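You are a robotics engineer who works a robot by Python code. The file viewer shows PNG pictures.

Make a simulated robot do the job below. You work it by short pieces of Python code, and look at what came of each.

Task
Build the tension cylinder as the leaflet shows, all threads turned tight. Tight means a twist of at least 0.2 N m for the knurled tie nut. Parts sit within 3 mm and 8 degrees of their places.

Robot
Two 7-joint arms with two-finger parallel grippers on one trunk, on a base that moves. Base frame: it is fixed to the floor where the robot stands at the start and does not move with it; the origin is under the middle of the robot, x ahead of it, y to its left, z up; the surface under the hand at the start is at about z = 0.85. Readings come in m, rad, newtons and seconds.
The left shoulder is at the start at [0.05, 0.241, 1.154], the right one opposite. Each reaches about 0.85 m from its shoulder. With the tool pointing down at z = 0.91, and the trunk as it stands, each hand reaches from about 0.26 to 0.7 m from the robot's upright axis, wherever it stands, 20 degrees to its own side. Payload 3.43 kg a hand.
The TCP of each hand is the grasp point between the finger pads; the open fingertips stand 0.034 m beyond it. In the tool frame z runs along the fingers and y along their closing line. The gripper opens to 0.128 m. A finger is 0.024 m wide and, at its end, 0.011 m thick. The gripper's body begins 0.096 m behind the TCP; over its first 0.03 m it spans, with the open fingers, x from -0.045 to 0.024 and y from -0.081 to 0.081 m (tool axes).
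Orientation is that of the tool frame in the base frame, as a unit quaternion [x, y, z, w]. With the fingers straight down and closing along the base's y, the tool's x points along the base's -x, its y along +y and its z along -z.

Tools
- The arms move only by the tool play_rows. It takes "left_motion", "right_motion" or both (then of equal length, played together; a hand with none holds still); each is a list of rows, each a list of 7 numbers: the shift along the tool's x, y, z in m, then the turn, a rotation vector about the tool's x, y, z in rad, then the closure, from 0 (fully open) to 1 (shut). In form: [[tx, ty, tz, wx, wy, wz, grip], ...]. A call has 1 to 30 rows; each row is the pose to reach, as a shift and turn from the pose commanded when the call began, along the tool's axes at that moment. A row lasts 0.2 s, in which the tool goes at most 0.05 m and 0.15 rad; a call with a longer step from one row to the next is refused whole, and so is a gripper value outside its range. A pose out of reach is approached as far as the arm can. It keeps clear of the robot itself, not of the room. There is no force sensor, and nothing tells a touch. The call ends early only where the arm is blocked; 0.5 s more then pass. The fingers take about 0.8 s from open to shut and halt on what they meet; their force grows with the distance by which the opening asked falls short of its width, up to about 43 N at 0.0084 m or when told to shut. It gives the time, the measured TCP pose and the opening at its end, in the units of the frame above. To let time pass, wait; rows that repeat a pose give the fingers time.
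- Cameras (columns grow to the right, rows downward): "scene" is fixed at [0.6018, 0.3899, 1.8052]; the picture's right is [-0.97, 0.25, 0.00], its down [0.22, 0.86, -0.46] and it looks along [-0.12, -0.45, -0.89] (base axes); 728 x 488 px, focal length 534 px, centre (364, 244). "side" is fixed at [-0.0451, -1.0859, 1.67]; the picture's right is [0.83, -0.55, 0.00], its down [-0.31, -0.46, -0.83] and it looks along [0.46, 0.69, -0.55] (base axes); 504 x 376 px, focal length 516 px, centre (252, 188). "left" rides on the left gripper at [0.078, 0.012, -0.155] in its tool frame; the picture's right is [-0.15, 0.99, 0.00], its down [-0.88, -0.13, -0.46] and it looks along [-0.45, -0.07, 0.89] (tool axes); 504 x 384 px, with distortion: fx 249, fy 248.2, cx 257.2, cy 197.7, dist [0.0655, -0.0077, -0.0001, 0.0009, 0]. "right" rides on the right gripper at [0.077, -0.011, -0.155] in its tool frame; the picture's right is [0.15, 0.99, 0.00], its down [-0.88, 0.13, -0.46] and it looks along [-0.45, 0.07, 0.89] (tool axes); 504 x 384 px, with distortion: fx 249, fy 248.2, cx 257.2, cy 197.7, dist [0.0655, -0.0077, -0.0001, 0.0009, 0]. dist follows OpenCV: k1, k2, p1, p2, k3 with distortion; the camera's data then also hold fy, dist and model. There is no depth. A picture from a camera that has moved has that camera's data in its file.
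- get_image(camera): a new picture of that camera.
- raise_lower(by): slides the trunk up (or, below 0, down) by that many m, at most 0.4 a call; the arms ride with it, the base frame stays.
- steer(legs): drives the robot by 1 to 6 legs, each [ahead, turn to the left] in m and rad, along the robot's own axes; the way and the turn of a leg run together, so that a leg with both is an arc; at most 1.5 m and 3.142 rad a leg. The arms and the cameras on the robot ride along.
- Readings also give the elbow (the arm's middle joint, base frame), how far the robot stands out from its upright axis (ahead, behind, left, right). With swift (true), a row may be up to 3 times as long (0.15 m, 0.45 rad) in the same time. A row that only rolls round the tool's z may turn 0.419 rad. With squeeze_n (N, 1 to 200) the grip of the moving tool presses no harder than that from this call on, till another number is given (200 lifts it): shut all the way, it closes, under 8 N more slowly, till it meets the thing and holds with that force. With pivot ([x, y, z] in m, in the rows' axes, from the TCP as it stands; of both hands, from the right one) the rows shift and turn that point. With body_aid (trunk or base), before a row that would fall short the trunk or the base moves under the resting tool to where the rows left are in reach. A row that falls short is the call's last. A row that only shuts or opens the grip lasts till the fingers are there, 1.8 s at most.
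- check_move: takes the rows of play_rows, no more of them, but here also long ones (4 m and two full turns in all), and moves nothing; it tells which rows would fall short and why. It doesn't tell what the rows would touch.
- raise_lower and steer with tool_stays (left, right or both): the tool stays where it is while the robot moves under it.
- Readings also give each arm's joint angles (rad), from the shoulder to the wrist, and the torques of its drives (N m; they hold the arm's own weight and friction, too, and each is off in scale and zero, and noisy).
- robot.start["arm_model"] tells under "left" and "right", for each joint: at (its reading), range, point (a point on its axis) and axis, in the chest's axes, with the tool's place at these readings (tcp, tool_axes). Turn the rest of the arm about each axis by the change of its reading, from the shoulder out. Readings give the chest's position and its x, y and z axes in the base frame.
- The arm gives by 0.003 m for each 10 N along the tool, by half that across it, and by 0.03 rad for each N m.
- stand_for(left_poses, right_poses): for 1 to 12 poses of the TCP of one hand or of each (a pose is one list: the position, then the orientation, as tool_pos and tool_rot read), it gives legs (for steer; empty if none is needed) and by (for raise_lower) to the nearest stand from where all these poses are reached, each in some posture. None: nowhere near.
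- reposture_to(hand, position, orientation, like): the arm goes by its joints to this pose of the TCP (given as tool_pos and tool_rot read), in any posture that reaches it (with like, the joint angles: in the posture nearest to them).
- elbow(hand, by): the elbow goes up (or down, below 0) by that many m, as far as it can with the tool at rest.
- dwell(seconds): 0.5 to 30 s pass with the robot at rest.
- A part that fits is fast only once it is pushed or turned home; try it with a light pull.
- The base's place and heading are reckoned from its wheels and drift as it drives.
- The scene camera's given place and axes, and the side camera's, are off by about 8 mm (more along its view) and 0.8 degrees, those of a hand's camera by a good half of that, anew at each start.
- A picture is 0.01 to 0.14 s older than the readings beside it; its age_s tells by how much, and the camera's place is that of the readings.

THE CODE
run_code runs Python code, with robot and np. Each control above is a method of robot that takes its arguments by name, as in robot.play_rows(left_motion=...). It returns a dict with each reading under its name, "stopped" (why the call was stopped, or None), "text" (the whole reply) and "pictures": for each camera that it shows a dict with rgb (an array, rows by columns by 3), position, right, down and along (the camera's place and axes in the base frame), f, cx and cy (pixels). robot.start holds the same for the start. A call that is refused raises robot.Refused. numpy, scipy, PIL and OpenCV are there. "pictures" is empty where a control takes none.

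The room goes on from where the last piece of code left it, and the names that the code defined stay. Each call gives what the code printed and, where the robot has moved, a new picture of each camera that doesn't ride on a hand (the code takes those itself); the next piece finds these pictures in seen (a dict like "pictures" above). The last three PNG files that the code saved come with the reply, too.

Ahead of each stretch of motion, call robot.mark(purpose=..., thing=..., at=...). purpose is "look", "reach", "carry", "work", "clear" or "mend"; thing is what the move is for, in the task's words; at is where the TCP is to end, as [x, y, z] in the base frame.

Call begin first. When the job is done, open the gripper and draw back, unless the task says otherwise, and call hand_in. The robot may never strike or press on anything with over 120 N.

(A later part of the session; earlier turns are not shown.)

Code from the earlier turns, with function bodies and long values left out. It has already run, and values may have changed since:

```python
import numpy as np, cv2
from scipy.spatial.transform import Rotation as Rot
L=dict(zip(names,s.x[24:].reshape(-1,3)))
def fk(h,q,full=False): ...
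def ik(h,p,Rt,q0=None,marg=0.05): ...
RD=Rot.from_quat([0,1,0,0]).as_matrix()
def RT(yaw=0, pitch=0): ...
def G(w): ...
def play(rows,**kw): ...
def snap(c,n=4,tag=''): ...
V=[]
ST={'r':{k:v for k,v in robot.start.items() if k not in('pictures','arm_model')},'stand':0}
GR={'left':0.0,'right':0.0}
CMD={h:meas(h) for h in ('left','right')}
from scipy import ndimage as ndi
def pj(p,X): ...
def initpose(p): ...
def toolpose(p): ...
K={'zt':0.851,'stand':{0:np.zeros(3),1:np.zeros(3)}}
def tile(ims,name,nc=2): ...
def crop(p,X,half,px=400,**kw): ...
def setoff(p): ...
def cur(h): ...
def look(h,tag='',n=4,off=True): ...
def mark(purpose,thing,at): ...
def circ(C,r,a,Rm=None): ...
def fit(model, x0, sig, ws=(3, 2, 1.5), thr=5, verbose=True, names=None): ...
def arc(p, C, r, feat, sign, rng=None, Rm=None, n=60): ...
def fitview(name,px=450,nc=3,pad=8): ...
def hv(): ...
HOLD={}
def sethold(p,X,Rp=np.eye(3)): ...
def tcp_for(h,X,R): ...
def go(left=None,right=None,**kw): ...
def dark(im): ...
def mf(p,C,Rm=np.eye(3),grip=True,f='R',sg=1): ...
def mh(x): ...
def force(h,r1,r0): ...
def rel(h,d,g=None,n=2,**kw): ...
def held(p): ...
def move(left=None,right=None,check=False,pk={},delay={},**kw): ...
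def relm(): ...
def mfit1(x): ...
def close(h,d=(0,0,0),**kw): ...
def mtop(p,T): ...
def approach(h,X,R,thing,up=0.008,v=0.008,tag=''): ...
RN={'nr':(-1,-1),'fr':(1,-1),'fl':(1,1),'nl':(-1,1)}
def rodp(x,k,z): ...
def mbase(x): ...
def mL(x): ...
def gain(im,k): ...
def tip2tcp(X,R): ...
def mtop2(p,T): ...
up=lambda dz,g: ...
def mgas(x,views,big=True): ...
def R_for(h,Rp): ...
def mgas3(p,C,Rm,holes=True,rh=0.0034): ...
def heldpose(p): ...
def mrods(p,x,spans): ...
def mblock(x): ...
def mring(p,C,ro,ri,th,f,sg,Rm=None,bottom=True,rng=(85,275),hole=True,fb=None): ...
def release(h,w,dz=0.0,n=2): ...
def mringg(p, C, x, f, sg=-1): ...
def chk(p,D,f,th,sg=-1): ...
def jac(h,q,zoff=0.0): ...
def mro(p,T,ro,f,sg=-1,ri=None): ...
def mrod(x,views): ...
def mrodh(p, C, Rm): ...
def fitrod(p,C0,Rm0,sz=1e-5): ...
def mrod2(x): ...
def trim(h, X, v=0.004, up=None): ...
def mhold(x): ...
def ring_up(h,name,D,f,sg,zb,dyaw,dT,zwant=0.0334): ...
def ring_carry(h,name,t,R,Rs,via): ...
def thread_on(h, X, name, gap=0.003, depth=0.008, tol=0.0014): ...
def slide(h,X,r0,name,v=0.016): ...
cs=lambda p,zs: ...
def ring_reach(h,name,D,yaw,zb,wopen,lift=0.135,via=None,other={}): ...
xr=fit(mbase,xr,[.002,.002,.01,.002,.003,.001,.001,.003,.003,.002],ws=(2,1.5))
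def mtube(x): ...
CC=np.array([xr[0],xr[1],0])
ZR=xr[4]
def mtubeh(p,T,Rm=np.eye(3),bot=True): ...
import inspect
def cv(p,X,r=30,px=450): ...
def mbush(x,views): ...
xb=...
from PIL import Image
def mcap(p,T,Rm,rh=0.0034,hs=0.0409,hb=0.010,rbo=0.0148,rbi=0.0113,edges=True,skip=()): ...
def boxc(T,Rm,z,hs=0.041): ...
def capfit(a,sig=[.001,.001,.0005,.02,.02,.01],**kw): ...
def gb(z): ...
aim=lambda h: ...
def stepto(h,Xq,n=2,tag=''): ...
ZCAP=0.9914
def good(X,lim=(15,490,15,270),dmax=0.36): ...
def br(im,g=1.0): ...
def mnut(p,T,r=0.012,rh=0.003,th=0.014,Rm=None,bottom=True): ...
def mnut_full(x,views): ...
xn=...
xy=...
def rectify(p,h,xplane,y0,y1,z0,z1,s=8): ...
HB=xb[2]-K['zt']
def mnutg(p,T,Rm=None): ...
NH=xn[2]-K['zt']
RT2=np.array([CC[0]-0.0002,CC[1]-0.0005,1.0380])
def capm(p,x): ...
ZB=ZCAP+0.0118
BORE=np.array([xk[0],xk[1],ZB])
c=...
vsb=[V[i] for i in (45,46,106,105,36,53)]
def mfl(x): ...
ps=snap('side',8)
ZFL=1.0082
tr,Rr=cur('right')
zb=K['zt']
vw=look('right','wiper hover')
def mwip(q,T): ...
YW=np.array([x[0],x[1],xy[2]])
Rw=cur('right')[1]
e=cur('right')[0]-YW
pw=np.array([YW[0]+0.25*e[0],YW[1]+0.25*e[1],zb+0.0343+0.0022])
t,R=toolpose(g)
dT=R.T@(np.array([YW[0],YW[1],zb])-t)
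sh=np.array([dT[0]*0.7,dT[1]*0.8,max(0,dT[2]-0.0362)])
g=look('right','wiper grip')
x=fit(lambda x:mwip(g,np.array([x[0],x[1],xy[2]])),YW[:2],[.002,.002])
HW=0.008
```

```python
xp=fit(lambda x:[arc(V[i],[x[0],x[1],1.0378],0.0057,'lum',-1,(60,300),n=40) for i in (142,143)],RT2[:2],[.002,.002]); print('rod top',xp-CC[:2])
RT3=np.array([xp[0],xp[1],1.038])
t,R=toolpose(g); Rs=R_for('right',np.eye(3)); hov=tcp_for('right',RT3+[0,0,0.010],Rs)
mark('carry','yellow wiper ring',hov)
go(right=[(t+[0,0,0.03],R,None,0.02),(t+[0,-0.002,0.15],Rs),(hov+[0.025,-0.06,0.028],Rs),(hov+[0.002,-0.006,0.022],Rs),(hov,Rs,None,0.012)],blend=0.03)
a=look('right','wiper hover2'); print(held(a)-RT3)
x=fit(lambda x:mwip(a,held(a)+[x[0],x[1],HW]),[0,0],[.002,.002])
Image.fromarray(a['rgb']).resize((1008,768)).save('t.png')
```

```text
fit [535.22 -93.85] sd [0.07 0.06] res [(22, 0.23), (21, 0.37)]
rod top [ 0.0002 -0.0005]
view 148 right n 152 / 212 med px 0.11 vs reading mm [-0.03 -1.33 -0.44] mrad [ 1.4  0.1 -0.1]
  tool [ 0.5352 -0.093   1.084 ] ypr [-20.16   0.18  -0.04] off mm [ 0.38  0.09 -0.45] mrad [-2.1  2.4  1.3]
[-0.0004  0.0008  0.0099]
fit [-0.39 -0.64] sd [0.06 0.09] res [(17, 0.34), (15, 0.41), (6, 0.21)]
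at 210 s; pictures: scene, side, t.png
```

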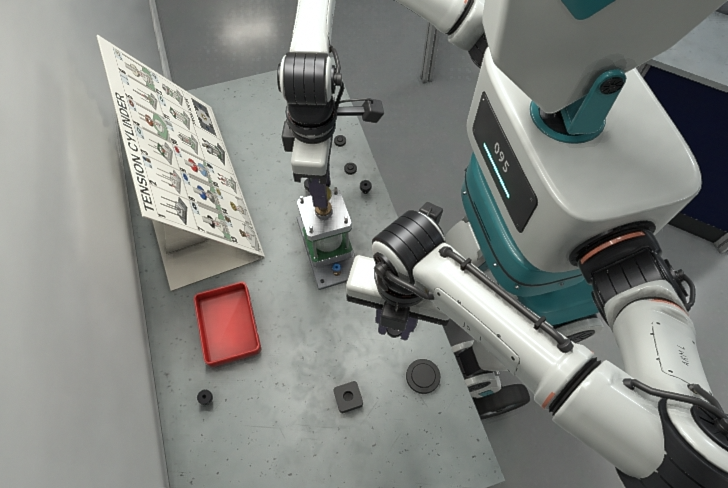

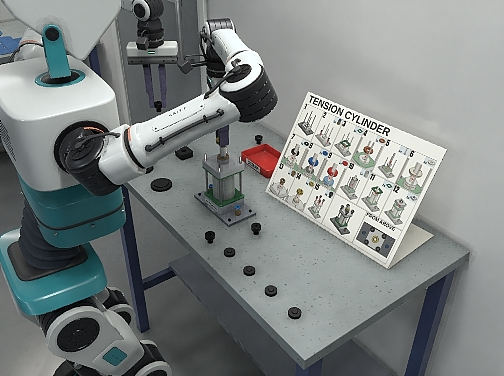

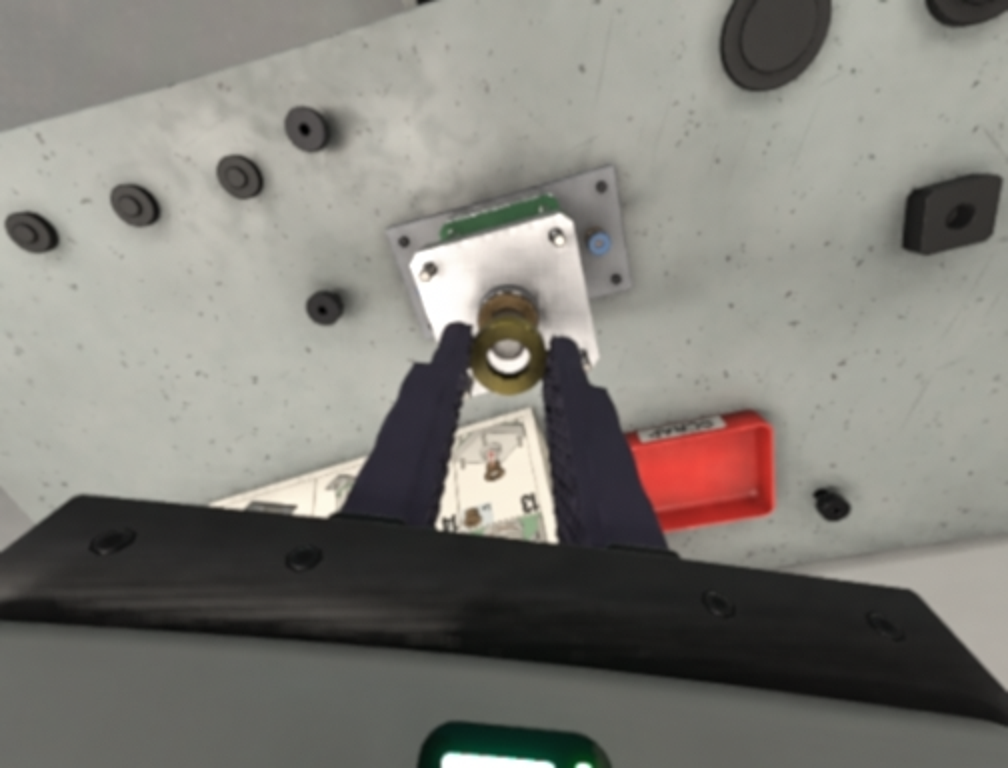

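```python
r0=ST['r']; e=held(a)-RT3
trim('right',RT3+[0.4*e[0],0.4*e[1],-0.008],v=0.006,up=0.014); c=look('right','wiper on',off=False); F=force('right',ST['r'],r0); e=held(c)-RT3+[0,0,0.008]; print(np.round(e*1000,2),F)
assert e[2]<0.002 and F[2]<5
setoff(c)
p,F=slide('right',np.r_[CC[0],CC[1]-0.0003,ZFL-0.003],r0,'wiper',v=0.010); print(held(p)-CC)
Image.fromarray(p['rgb']).resize((1008,768)).save('t.png')
```

```text
view 149 right n 162 / 211 med px 0.11 vs reading mm [-0.42 -0.13 -0.17] mrad [ 1.  -0.5  0.5]
[-0.5   0.39 -0.21] [-0.2678 -0.2621  1.5422]
  tool [ 0.5351 -0.0935  1.0659] ypr [-20.16   0.18  -0.05] off mm [ 0.05  0.15 -0.66] mrad [-2.2  2.4  1.4]
view 150 right n 150 / 193 med px 0.11 vs reading mm [ 0.92 -0.68 -0.02] mrad [ 0.3 -0.3  0.2]
down err [-0.13 -0.16  4.07] F [ 0.9 -0.9 11.1]
[-0.0001 -0.0005  1.0093]
at 212 s; pictures: scene, side, t.png
```

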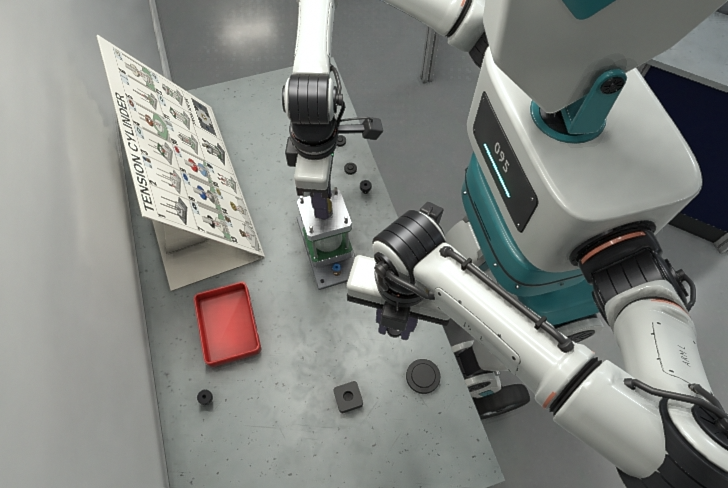

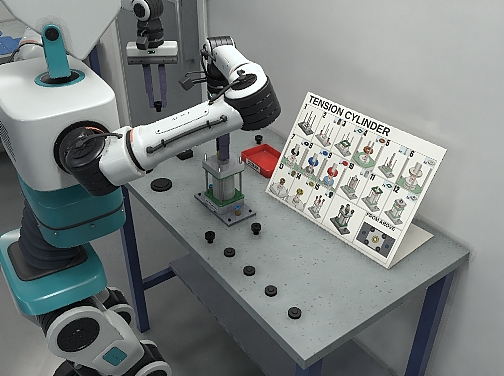

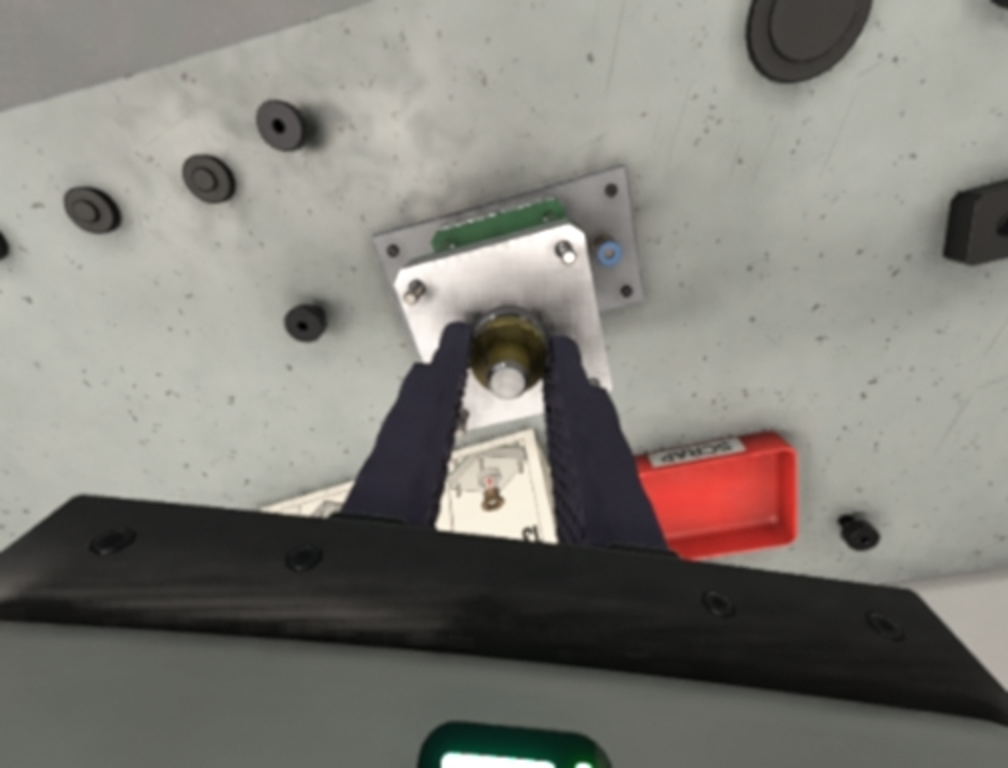

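```python
p0=p; mark('work','yellow wiper ring',toolpose(p)[0]-[0,0,0.001])
c,C,F=stepto('right',aim('right')-[0,0,0.006],2)
import cv2
def inhand_shift(pa,pb,X,rad=0.017):
    u=pj(pa,np.array([X]))[0]; r=int(np.linalg.norm(pj(pa,np.array([X+[rad,0,0]]))[0]-u))+2
    f=lambda q:(q['rgb'][int(u[1])-r:int(u[1])+r,int(u[0])-r:int(u[0])+r].astype(np.float32)@np.array([.5,.5,-1],np.float32))
    W=np.eye(2,3,dtype=np.float32); cc,W=cv2.findTransformECC(f(pa),f(pb),W,cv2.MOTION_TRANSLATION,(3,100,1e-6),None,1); return cc,W[:,2]
print(inhand_shift(p0,c,held(p0)+[0,0,HW]), inhand_shift(V[149],p0,held(V[149])+[0,0,HW]))
T=held(p0)+[0,0,HW]; print('px per mm up',pj(p0,np.array([T+[0,0,0.001]]))-pj(p0,np.array([T])))
tile([br(crop(q,held(q)+[0,0,HW],0.024,px=450),0.6) for q in (V[149],p0,c)],'t.png',3)
```

```text
view 151 right n 151 / 187 med px 0.11 vs reading mm [ 0.59 -0.83 -0.04] mrad [ 0.6 -0.7  0.5]
  at [   0.29   -0.42 1009.28] aim [  0.   -0.3 999.2] ypr [-0.1  -0.5  -0.02] F [-0.9 -3.2 21.4]
(0.9827849891023086, array([ 0.0034, -0.226 ], dtype=float32)) (0.7437072685281426, array([-0.9003, 10.2471], dtype=float32))
px per mm up [[-0.0209  0.4817]]
at 213 s; pictures: scene, side, t.png
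```

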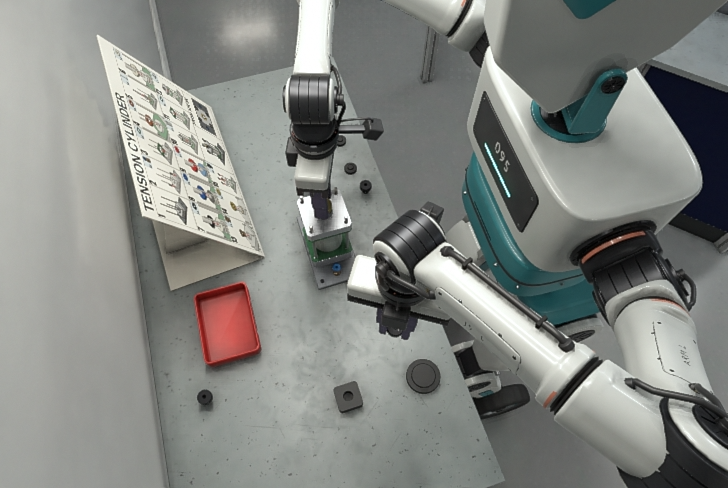

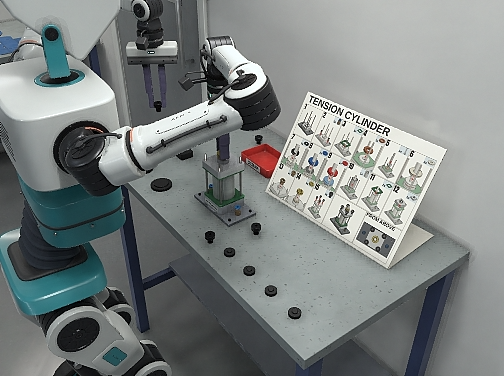

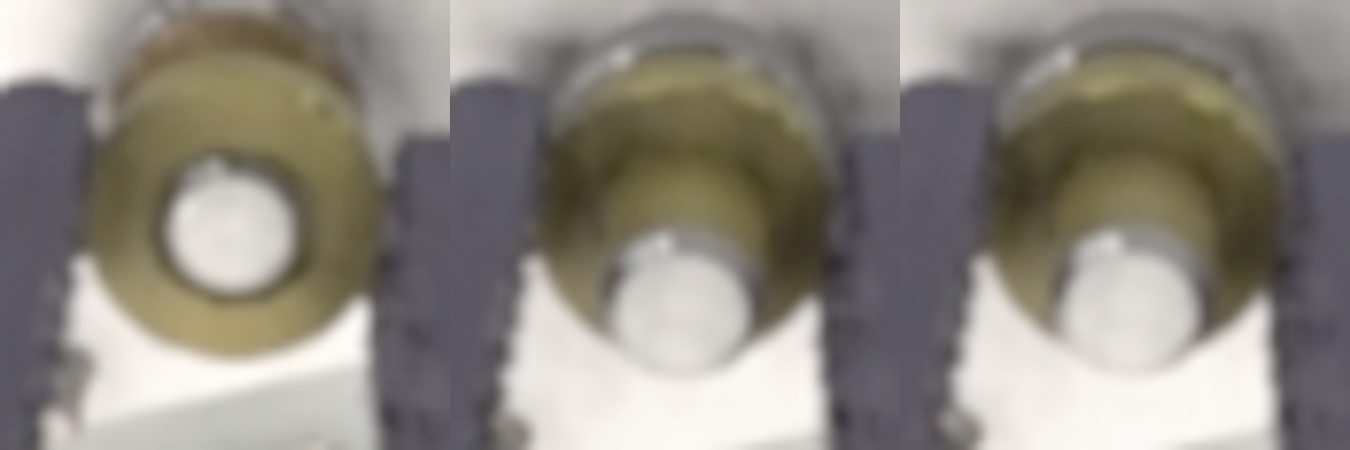

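```python
release('right',0.040,dz=0.0095)
t0=cur('right')[0]; zc=1.0173+0.0343
Rc_=CMD['right'][1]; D=lambda v:[float(q) for q in Rc_.T@np.array(v)]
up=zc+0.003-t0[2]
mark('work','yellow wiper ring',[t0[0],t0[1],zc])
play({'right':[D([0,0,up])+[0,0,0,GR['right']],D([0,0,up])+[0,0,0,G(0.021)]]}); r0=ST['r']; print(r0['right_gripper_width'])
rel('right',[0,0,-0.007],n=2); c1=look('right','press 1',off=False); print(toolpose(c1)[0],force('right',ST['r'],r0),ST['r']['right_tool_pos'] if 'right_tool_pos' in ST['r'] else list(ST['r'].keys()))
```

```text
open 0.0402
0.021
view 152 right n 149 / 193 med px 0.11 vs reading mm [ 0.72 -0.09  0.06] mrad [ 0.7 -0.5  0.1]
[ 0.5352 -0.0943  1.051 ] [-0.0619 -1.423   7.7826] [0.5337, -0.095, 1.0498]
at 215 s; pictures: scene, side
```

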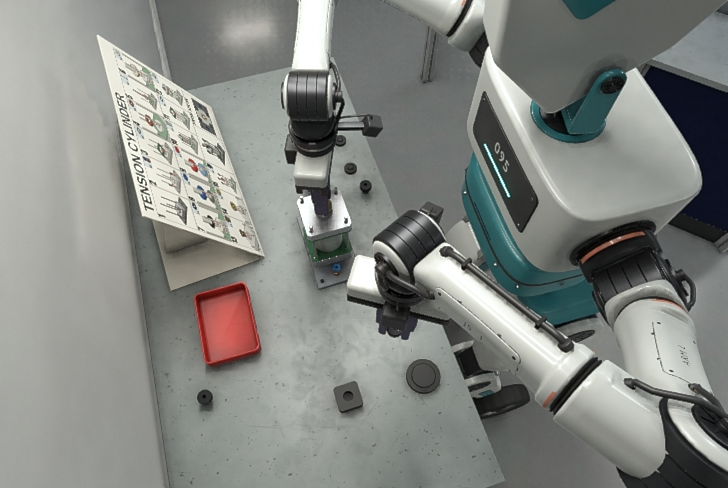

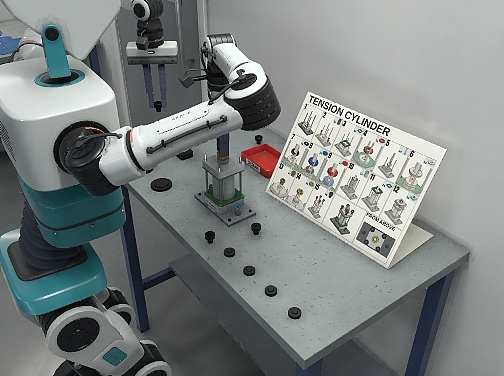

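```python
rel('right',[0,0,-0.019],n=3); c2=look('right','press 2',off=False); print(toolpose(c2)[0],force('right',ST['r'],r0),ST['r']['right_tool_pos'],ST['r']['right_gripper_width'])
tile([br(crop(q,np.r_[CC[:2],1.017],0.03,px=550),0.6) for q in (c1,c2)],'t.png',2)
```

```text
view 153 right n 155 / 206 med px 0.11 vs reading mm [ 0.3  -0.01  0.21] mrad [ 2.2 -1.8  0. ]
[ 0.5347 -0.0938  1.0508] [-2.3697 -6.6821 44.3274] [0.5333, -0.0945, 1.0496] 0.021
at 216 s; pictures: scene, side, t.png
```

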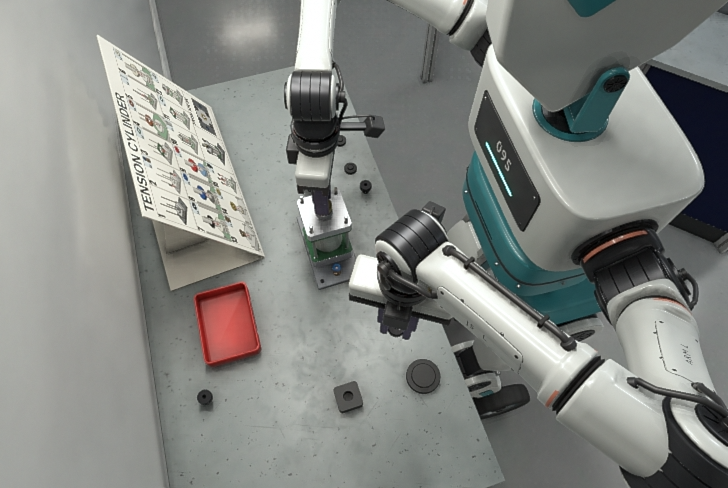

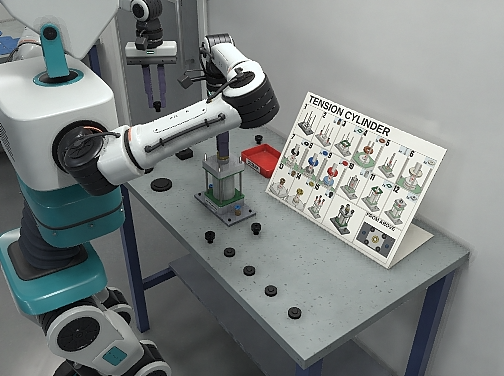

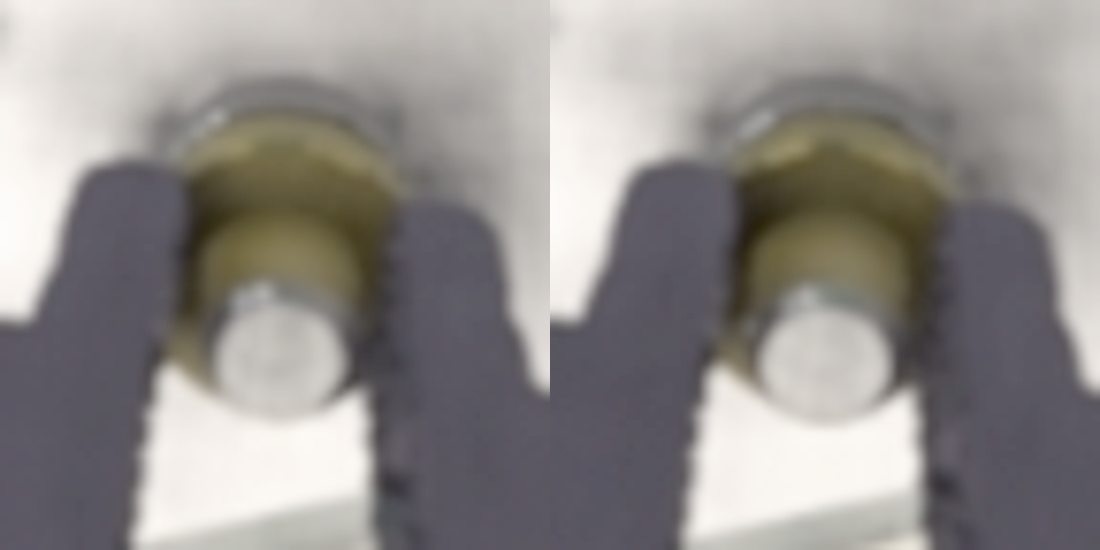

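```python
ZWT=1.0167
def nutfit(c0,ids,**kw):
    x=fit(lambda x:sum([mnut(V[i],np.array([x[0],x[1],xn[2]]),*xn[3:6],**kw) for i in ids],[]),c0[:2],[.002,.002]); return np.array([x[0],x[1],xn[2]])
NA=nutfit(L['nutA'],(145,107,150),bottom=False); NB=nutfit(L['nutB'],(64,53,150),bottom=False); ND=nutfit(L['nutD'],(8,11,12),bottom=False)
tr=toolpose(c2)[0]; Rr=cur('right')[1]; ZG=-0.011+0.0343; pn=NA+[0,0,ZG]; Rn=RT(-10)
mark('clear','yellow wiper ring',tr+[0,0,0.04])
go(right=[(tr+[0,0,0.01],Rr,None,0.02),(tr+[0,0,0.045],Rr,G(0.05),0.025),(np.array([0.539,-0.225,1.085]),Rn),(pn+[0,0,0.10],Rn),(pn+[0,0,0.025],Rn,None,0.02)],blend=0.025,check=True)
mark('reach','knurled tie nut',pn)
go(right=[(tr+[0,0,0.01],Rr,None,0.02),(tr+[0,0,0.045],Rr,G(0.05),0.025),(np.array([0.539,-0.225,1.085]),Rn),(pn+[0,0,0.10],Rn),(pn+[0,0,0.025],Rn,None,0.02)],blend=0.025)
vn=look('right','nutA hover'); NA=nutfit(NA,(vn['id'],)); t,R=toolpose(vn); print('nut in tool',R.T@(NA-t))
Image.fromarray(vn['rgb']).resize((1008,768)).save('t.png')
```

```text
fit [ 539.26 -239.55] sd [0.03 0.03] res [(26, 0.13), (24, 0.22), (26, 0.08), (24, 0.28), (26, 0.29), (24, 0.57)]
fit [ 426.34 -204.58] sd [0.03 0.03] res [(26, 0.11), (24, 0.21), (26, 0.13), (24, 0.12), (26, 0.06), (24, 0.23)]
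fit [811.58 145.76] sd [0.03 0.03] res [(26, 0.16), (24, 0.2), (26, 0.09), (24, 0.33), (26, 0.22), (20, 0.18)]
{'right': 14} rows every row is in reach
view 154 right n 91 / 99 med px 0.10 vs reading mm [ 0.38 -0.02 -0.05] mrad [ 1.3 -0.1  0.6]
  tool [ 0.5398 -0.239   0.9248] ypr [-10.26   0.01  -0.1 ] off mm [ 0.63  0.72 -0.41] mrad [-3.8  2.9 -3.1]
fit [ 538.95 -239.51] sd [0.06 0.05] res [(26, 0.09), (24, 0.27), (8, 0.07), (8, 0.17)]
nut in tool [ 0.0008 -0.0006  0.0486]
at 220 s; pictures: scene, side, t.png
```

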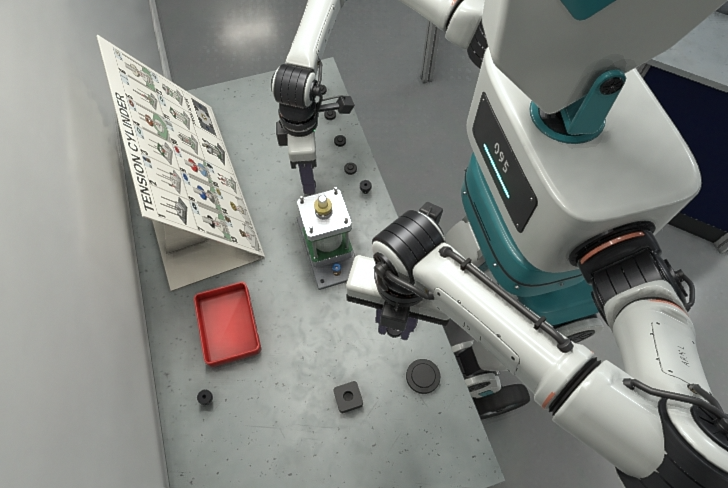

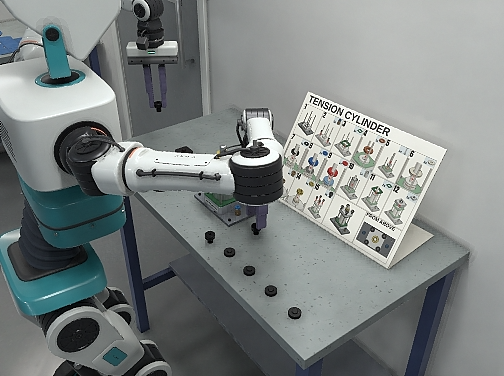

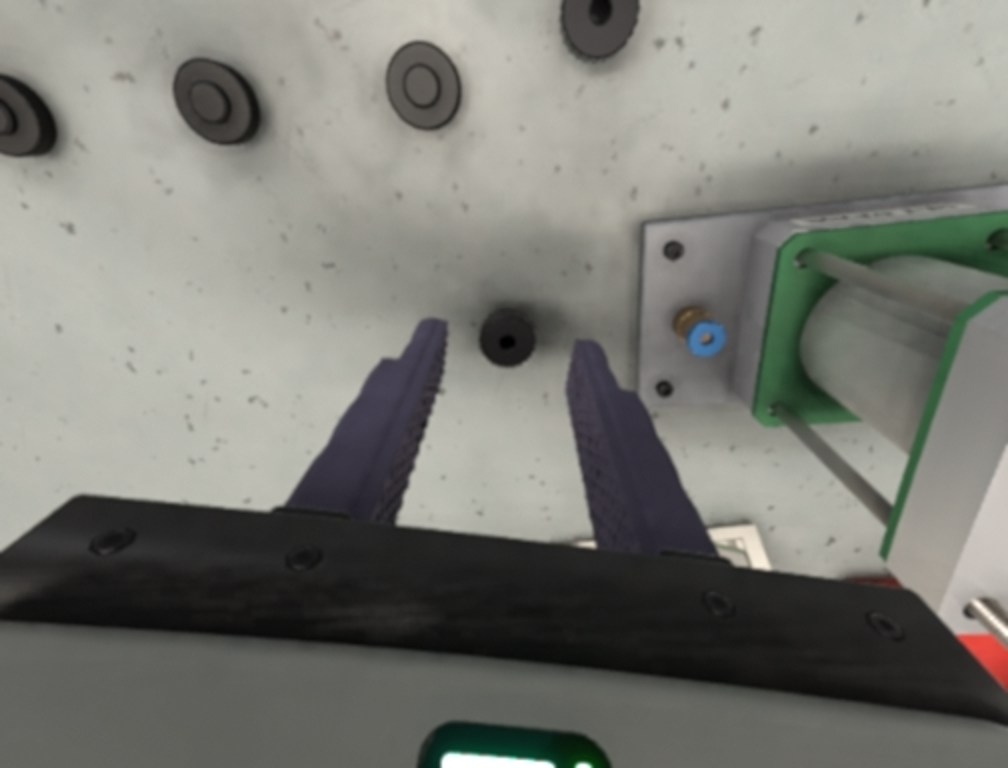

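```python
def nut_take(h,N):
    Rq=cur(h)[1]; e=cur(h)[0]-N; pn=N+[0.3*e[0],0.3*e[1],ZG]
    go(**{h:[(pn+[0,0,0.008],Rq,None,0.012),(pn,Rq,None,0.006)]})
    q=look(h,'nut around'); t,R=toolpose(q); dT=R.T@(N-t); print('in tool',dT)
    assert abs(dT[0])<0.003 and abs(dT[1])<0.004
    sh=np.array([dT[0]*0.7,dT[1]*0.75,0])
    close(h,sh if np.linalg.norm(sh)>0.0006 else (0,0,0))
    q=look(h,'nut grip')
    x=fit(lambda x:mnutg(q,np.array([x[0],x[1],xn[2]])),N[:2],[.002,.002]); print('shift',x-N[:2]); sethold(q,[x[0],x[1],xn[2]-0.025])
    assert 0.020<ST['r'][h+'_gripper_width']<0.026
    return q
HOLD['left']=(HOLD['left'][0]-[0,0,NH-0.025],HOLD['left'][1]); NH=0.025
gA=nut_take('right',NA); fitview('t.png',px=500)
print(ST['r']['text'][:2500])
```

```text
view 155 right n 76 / 79 med px 0.10 vs reading mm [-0.51 -0.26  0.32] mrad [0.5 0.3 0.2]
  tool [ 0.5393 -0.2399  0.8999] ypr [-10.29   0.12  -0.12] off mm [0.72 0.15 0.02] mrad [-3.9  4.9 -3.7]
in tool [0.0004 0.0004 0.0237]
width 0.0237 t 221.9
view 156 right n 78 / 82 med px 0.09 vs reading mm [-0.08 -0.78  0.35] mrad [ 0.7 -0.5  0.8]
  tool [ 0.5395 -0.2398  0.9   ] ypr [-9.83  0.08 -0.11] off mm [0.89 0.24 0.1 ] mrad [-3.8  4.1  4.3]
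fit [ 539.04 -239.7 ] sd [0.05 0.07] res [(18, 0.18), (24, 0.27), (10, 0.24)]
shift [ 0.0001 -0.0002]
hold [0.0004 0.0001 0.0488]
t: 221.9
left_tool_pos: [0.4849, 0.1714, 1.0899]
left_tool_rot: [-0.498, 0.867, 0.001, 0.001]
left_gripper_width: 0.0221
left_joint angles: [2.498, 0.709, -2.107, 2.058, 2.225, -1.412, 2.149]
left_joint torques: [10.29, -1.46, 4.64, -1.78, -0.19, -0.06, 0.21]
left_elbow: [0.3331, 0.4283, 1.3643]
right_tool_pos: [0.5403, -0.2392, 0.8994]
right_tool_rot: [0.086, 0.996, -0.001, -0.001]
right_gripper_width: 0.0237
right_joint angles: [1.74, 0.949, -1.895, 2.009, -1.559, 1.363, -1.929]
right_joint torques: [11.39, -1.06, 5.89, -0.46, -0.07, 0.01, 0.09]
right_elbow: [0.3738, -0.4835, 1.1977]
right joints allow a turn about the tool's z of: [4.887, -1.047]
trunk travel left (down, up): [-0.344, 0.057]
robot x, y, heading: [0.1319, -0.0018, -0.001]
stands out: [0.456, 0.28, 0.5, 0.549]
chest position: [0.1296, -0.0011, 1.1726]
chest axes: [[1.0, -0.0002, 0.0], [0.0002, 1.0, 0.0], [0.0, 0.0, 1.0]]
at 222 s; pictures: scene, side, t.png
```

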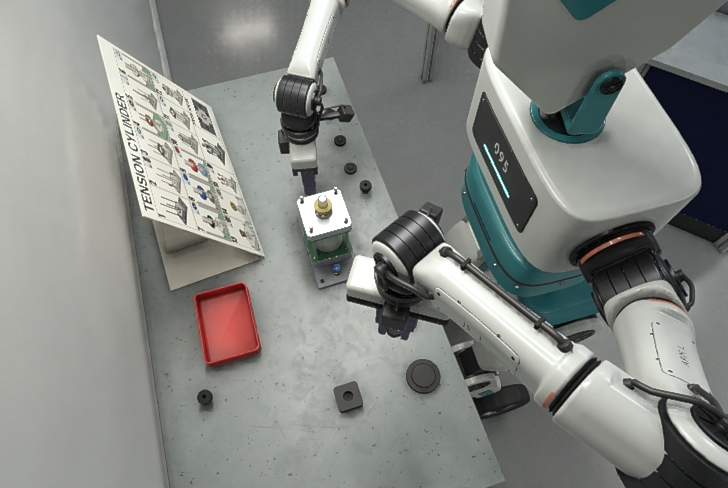

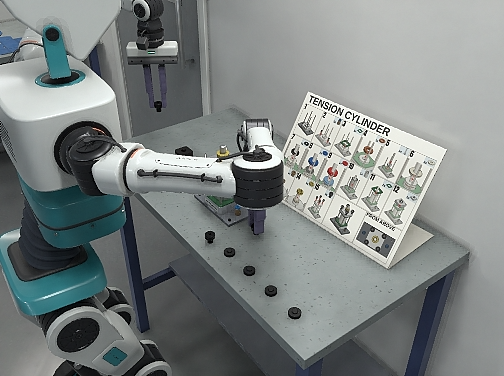

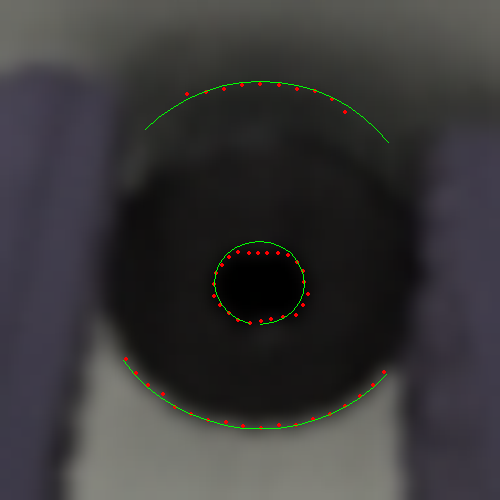

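```python
print(V[130].keys())
for i in (130,113,143,153):
    q=V[i]; h=q['cam']; rr=q.get('r') or q.get('read')
    if rr: print(i,h,rr[h+'_joint angles'],np.round(Rot.from_matrix(toolpose(q)[1]@RD.T).as_euler('ZYX',degrees=True),1),[l for l in rr['text'].split('\n') if 'allow' in l])
print([ (j['range']) for j in robot.start['arm_model']['left']['joints']] if 'joints' in robot.start['arm_model']['left'] else robot.start['arm_model']['left'])
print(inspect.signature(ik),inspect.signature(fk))
for k in RN: print(k,rodp(xr,k,ZR))
```

```text
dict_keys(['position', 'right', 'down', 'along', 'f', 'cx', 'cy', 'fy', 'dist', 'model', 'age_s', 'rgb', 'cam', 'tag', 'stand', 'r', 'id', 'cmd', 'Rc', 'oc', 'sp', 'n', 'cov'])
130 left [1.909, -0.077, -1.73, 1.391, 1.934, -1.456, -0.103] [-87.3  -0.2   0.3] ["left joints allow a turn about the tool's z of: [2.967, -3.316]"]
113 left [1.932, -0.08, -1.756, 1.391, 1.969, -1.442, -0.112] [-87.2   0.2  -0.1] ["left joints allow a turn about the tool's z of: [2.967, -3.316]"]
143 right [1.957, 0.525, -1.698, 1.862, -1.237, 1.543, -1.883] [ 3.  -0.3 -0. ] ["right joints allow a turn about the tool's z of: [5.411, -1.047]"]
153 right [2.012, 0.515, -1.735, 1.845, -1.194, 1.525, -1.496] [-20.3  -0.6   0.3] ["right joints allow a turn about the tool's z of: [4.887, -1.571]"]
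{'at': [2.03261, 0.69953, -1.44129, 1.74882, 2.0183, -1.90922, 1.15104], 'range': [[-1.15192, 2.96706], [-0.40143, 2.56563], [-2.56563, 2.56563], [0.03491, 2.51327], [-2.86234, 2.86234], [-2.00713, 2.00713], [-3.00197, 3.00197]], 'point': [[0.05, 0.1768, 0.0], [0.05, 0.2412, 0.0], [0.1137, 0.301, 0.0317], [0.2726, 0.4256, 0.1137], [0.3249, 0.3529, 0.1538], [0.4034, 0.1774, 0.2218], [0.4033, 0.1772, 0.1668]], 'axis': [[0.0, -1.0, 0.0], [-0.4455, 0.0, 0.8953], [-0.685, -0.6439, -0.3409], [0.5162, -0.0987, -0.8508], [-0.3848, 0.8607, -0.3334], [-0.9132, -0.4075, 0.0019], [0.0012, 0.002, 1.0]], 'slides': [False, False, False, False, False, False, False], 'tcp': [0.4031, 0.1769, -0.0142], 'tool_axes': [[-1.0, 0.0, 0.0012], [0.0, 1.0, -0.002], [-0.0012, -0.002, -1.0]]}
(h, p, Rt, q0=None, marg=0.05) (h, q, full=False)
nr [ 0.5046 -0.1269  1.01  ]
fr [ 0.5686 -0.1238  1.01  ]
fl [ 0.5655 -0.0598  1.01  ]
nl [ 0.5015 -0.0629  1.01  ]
at 222 s; pictures: none, as the robot has not moved
```

```python
def Rup(h,yaw):   # tool orientation that stands the held nut upright at this yaw
    Rq=RT(yaw); ax=Rq@HOLD[h][1][:,2]; w=np.cross(ax,[0,0,1.]); return Rot.from_rotvec(w).as_matrix()@Rq
P=rodp(xr,'nl',ZR); Rs=Rup('left',76); hov=tcp_for('left',P+[0,0,0.010],Rs)
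t,R=toolpose(gA); waitR=np.array([0.535,-0.335,1.09])
mark('carry','knurled tie nut',hov)
go(right=[(t+[0,0,0.04],R,None,0.02),(np.array([0.537,-0.29,1.02]),RT(5)),(waitR,RT(35))],
   left=[(hov+[0,0.03,0.03],Rs),(hov,Rs,None,0.012)],delay={'left':5},blend=0.03)
a=look('left','nutC hover'); C,Rm=heldpose(a); print((C-P)*1000,Rm[:,2],ST['r']['left_joint angles'],ST['r']['left_joint torques'])
Image.fromarray(a['rgb']).resize((1008,768)).save('t.png')
```

```text
view 157 left n 118 / 149 med px 0.12 vs reading mm [-0.08  1.77 -0.07] mrad [-2.7 -1.  -0.3]
  tool [ 0.5016 -0.0627  1.0684] ypr [75.88  0.04 -0.18] off mm [ 1.14 -0.46  0.64] mrad [-3.2 -1.3 -0.9]
[ 0.2182  0.0851 10.4623] [-0.0011  0.0056  1.    ] [2.339, -0.03, -1.983, 1.566, 2.388, -1.262, 2.616] [12.13, 4.6, 4.21, -2.24, -0.2, 0.04, 0.23]
at 226 s; pictures: scene, side, t.png
```

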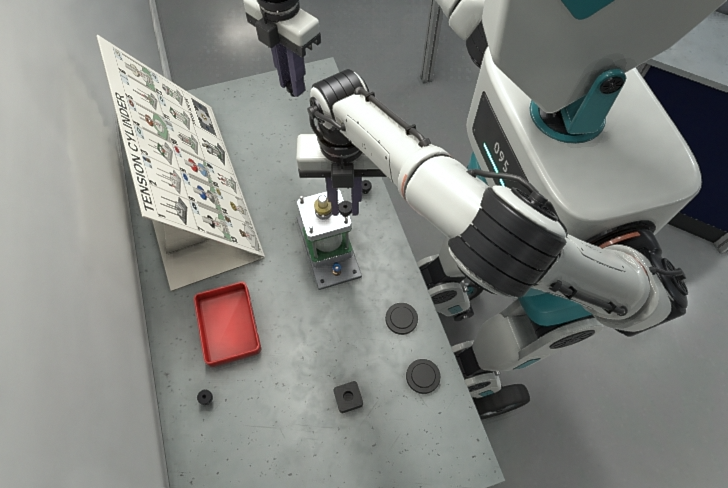

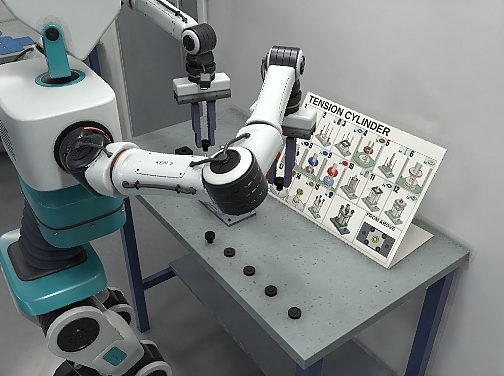

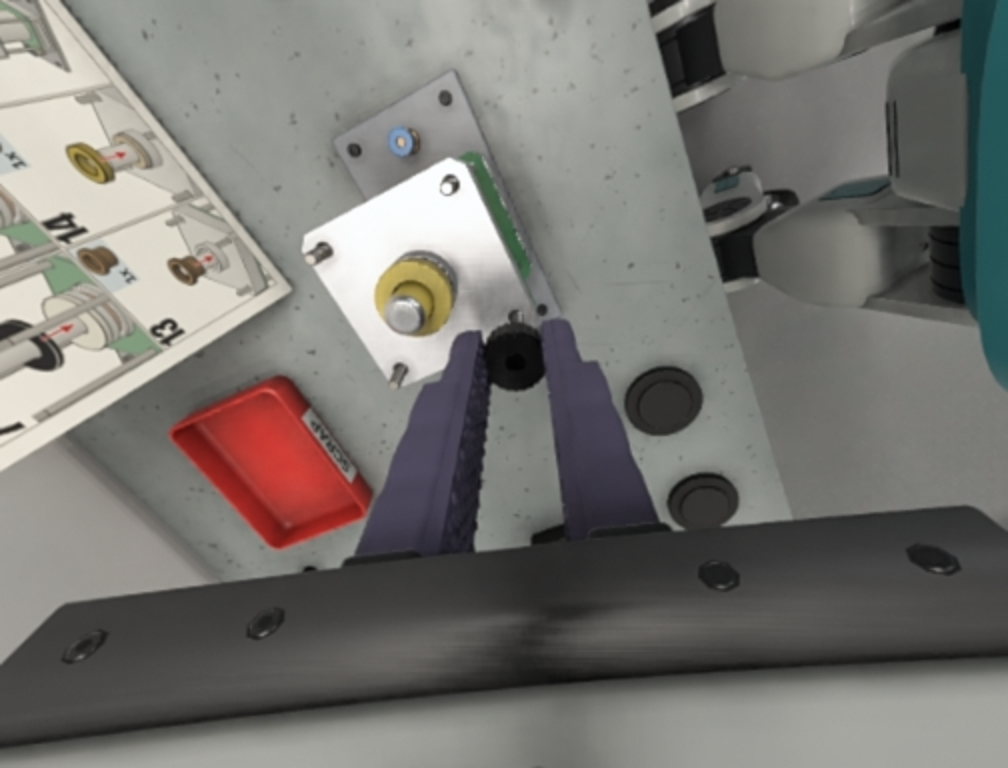

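```python
A60=np.linspace(0,6.3,50)
T=C+Rm[:,2]*NH
x=fit(lambda x:mnutg(a,T+[x[0],x[1],0],Rm),[0,0],[.002,.002])
ims=[br(i,0.6) for i in fitview(None,px=400)]
ims+=[crop(a,rodp(xr,k,ZR-0.006),0.012,px=400,curves=[pj(a,circ(rodp(xr,k,ZR),0.00204,A60)),pj(a,circ(rodp(xr,k,ZCAP),0.0028,A60))]) for k in RN]
tile(ims,'t.png',3)
```

```text
fit [ 0.12 -0.08] sd [0.07 0.05] res [(16, 0.11), (24, 0.36), (15, 0.09)]
at 226 s; pictures: t.png
```

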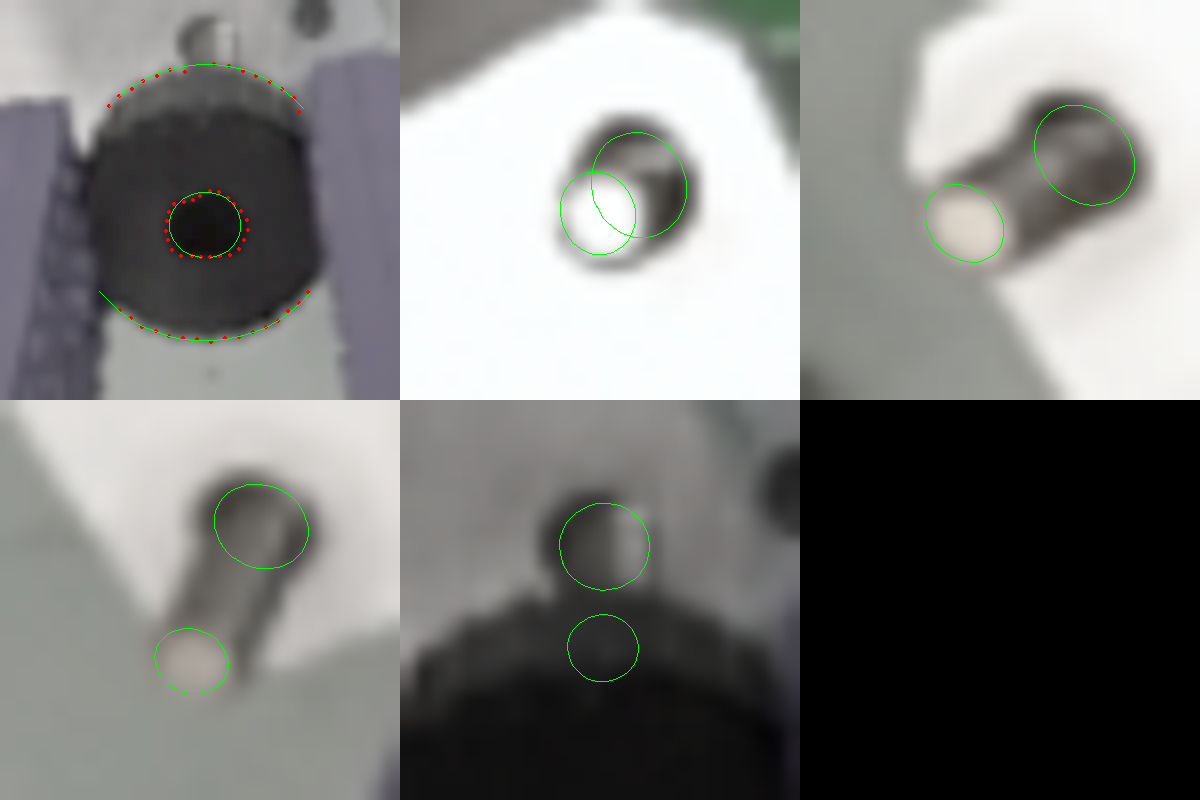

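```python
h='left'; e=held(a)-P
trim(h,P+[0.3*e[0],0.3*e[1],0.0025],v=0.005,up=0.004); b=look(h,'nut near'); e=held(b)-P; print('near err',np.round(e*1000,2)); r0=ST['r']
if np.hypot(*e[:2])<0.0009:
    k=0.5*np.r_[e[:2],0]
    trim(h,P+k+[0,0,-0.004],v=0.003,up=0.005); c=look(h,'nut on',off=False); F=force(h,ST['r'],r0); print('on',np.round((held(c)-P)*1000,2),'F',np.round(F,1))
```

```text
view 158 left n 117 / 138 med px 0.11 vs reading mm [ 0.5   1.67 -0.14] mrad [-1.7 -2.4 -1.6]
  tool [ 0.5021 -0.0627  1.0598] ypr [75.85  0.09 -0.19] off mm [ 1.8  -0.46 -0.03] mrad [-4.1 -1.3 -1.4]
near err [ 0.73 -0.02  1.83]
view 159 left n 111 / 133 med px 0.11 vs reading mm [-0.15  0.61  0.59] mrad [-0.3 -1.   0.5]
on [-0.03 -0.09 -2.89] F [-0.  -0.1  0. ]
at 227 s; pictures: scene, side
```

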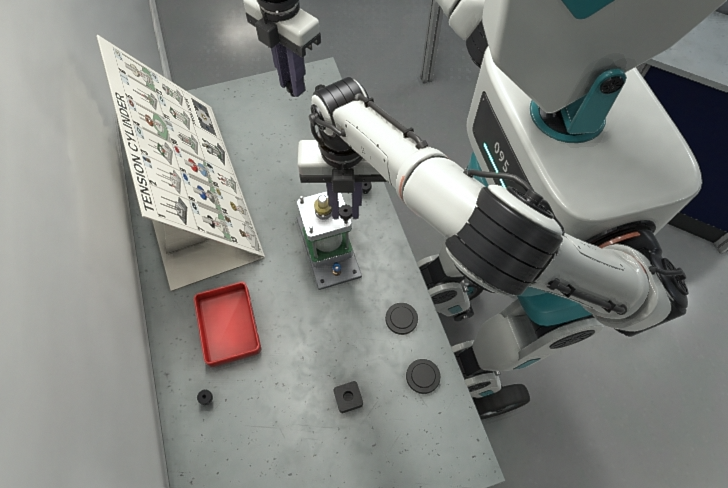

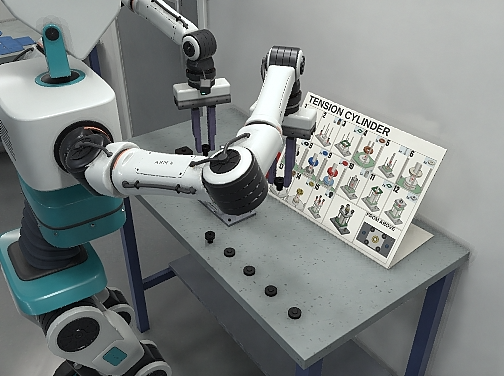

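```python
setoff(c)
def step(h,dz,n=1,tag='',P=None):
    a0=aim(h); Xq=np.r_[P[:2],a0[2]+dz] if P is not None else a0+[0,0,dz]
    rel(h,Xq-a0,n=n); c=look(h,tag,off=False); F=force(h,ST['r'],r0); C=held(c)
    print('  bottom over cap %.2f aim %.2f'%((C[2]-ZCAP)*1000,(Xq[2]-ZCAP)*1000),'xy',np.round((C-Xq)[:2]*1000,2),'F',np.round(F,1),'T7',ST['r'][h+'_joint torques'][6]); return c,C,F
for i in range(4):
    c,C,F=step(h,-0.004,1,'nut down',P)
    if F[2]>3 or C[2]-aim(h)[2]>0.0018: break
```

```text
tool [ 0.5013 -0.0628  1.0551] ypr [75.84  0.12 -0.18] off mm [ 1.42 -0.52  1.08] mrad [-4.6 -1.  -1.5]
view 160 left n 109 / 129 med px 0.11 vs reading mm [-0.32  1.48  0.13] mrad [ 0.  -0.6  0.3]
  bottom over cap 11.22 aim 11.75 xy [-0.24  0.4 ] F [-0.1 -0.2 -0.4] T7 0.25
view 161 left n 110 / 140 med px 0.10 vs reading mm [0.33 0.5  0.71] mrad [-0.1  0.2 -0.1]
  bottom over cap 7.39 aim 7.75 xy [-0.24  0.69] F [ 0.2 -0.3 -1.2] T7 0.21
view 162 left n 107 / 132 med px 0.10 vs reading mm [-0.74  1.58 -0.45] mrad [-0.2 -0.8 -0.9]
  bottom over cap 4.49 aim 3.75 xy [-0.37  0.04] F [ 0.1 -1.3  2.3] T7 0.18
view 163 left n 110 / 132 med px 0.12 vs reading mm [-0.68  1.53 -0.46] mrad [ 0.8 -0.3 -0.7]
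  bottom over cap 4.47 aim -0.25 xy [-0.38  0.08] F [-0.9  0.6 12.1] T7 0.21
at 229 s; pictures: scene, side
```

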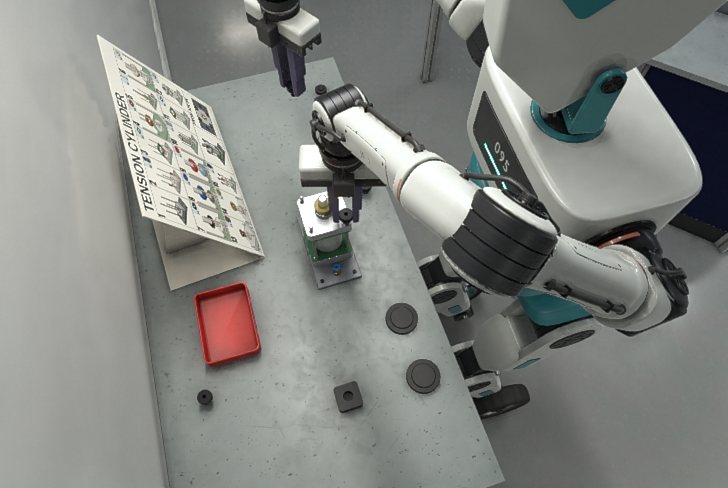

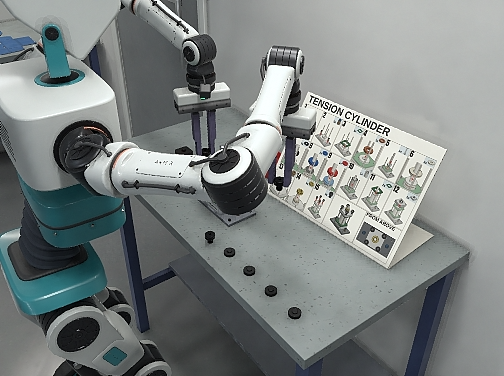

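```python
def ramp(A,vmax=0.41,a=(0.16,0.30),e=(0.28,0.13)):
    s=np.sign(A); A=abs(A); base=sum(a)+sum(e)
    if A<=base: st=np.array([*a,*e][:max(1,int(np.ceil(A/0.2)))]) if A>0.3 else np.array([1.]*int(np.ceil(A/0.15)))
    else: st=np.array([*a]+[vmax]*int(np.ceil((A-base)/vmax))+[*e])
    st=st*A/st.sum(); return s*np.cumsum(st)
def yawof(q): return float(Rot.from_matrix(toolpose(q)[1]@RD.T).as_euler('ZYX',degrees=True)[0])
def state(h,P,tag=''):
    r=ST['r']; c=look(h,tag,off=False); C=held(c); F=force(h,ST['r'],r0)
    print('  yaw %.1f J7 %.3f T7 %.2f | bottom over cap %.2f aim %.2f'%(yawof(c),r[h+'_joint angles'][6],r[h+'_joint torques'][6],(C[2]-ZCAP)*1000,(aim(h)[2]-ZCAP)*1000),'xy',np.round((C-P)[:2]*1000,2),'F',np.round(F,1),'w',r[h+'_gripper_width'],r['stopped'],'t',r['t']); return c,C,F
def turn(h,A,P,tag='turn',**kw):
    rows=[[0.,0,0,0,0,float(x),GR[h]] for x in ramp(A,**kw)]
    txt=robot.check_move(**{h+'_motion':rows})['text']; assert 'every row is in reach' in txt,txt
    play({h:rows}); return state(h,P,tag)
print(ramp(2.0),ST['r']['left_joint angles'])
mark('work','knurled tie nut',tcp_for(h,np.r_[P[:2],ZCAP],Rs))
c,C,F=turn(h,2.0,P); print(ST['r']['left_joint angles'])
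Image.fromarray(c['rgb']).resize((1008,768)).save('t.png')
```

```text
[0.1524 0.4381 0.8286 1.219  1.6095 1.8762 2.    ] [2.314, -0.045, -2.019, 1.597, 2.367, -1.196, 2.63]
view 164 left n 162 / 193 med px 0.11 vs reading mm [-0.29  0.12  0.31] mrad [-1.1  0.4  2.7]
  yaw -38.5 J7 0.812 T7 0.18 | bottom over cap 3.87 aim -0.25 xy [0.18 0.07] F [ 2.5 -1.2  7.4] w 0.0221 None t 230.9
[2.047, 0.042, -1.738, 1.604, 2.042, -1.421, 0.812]
at 231 s; pictures: scene, side, t.png
```

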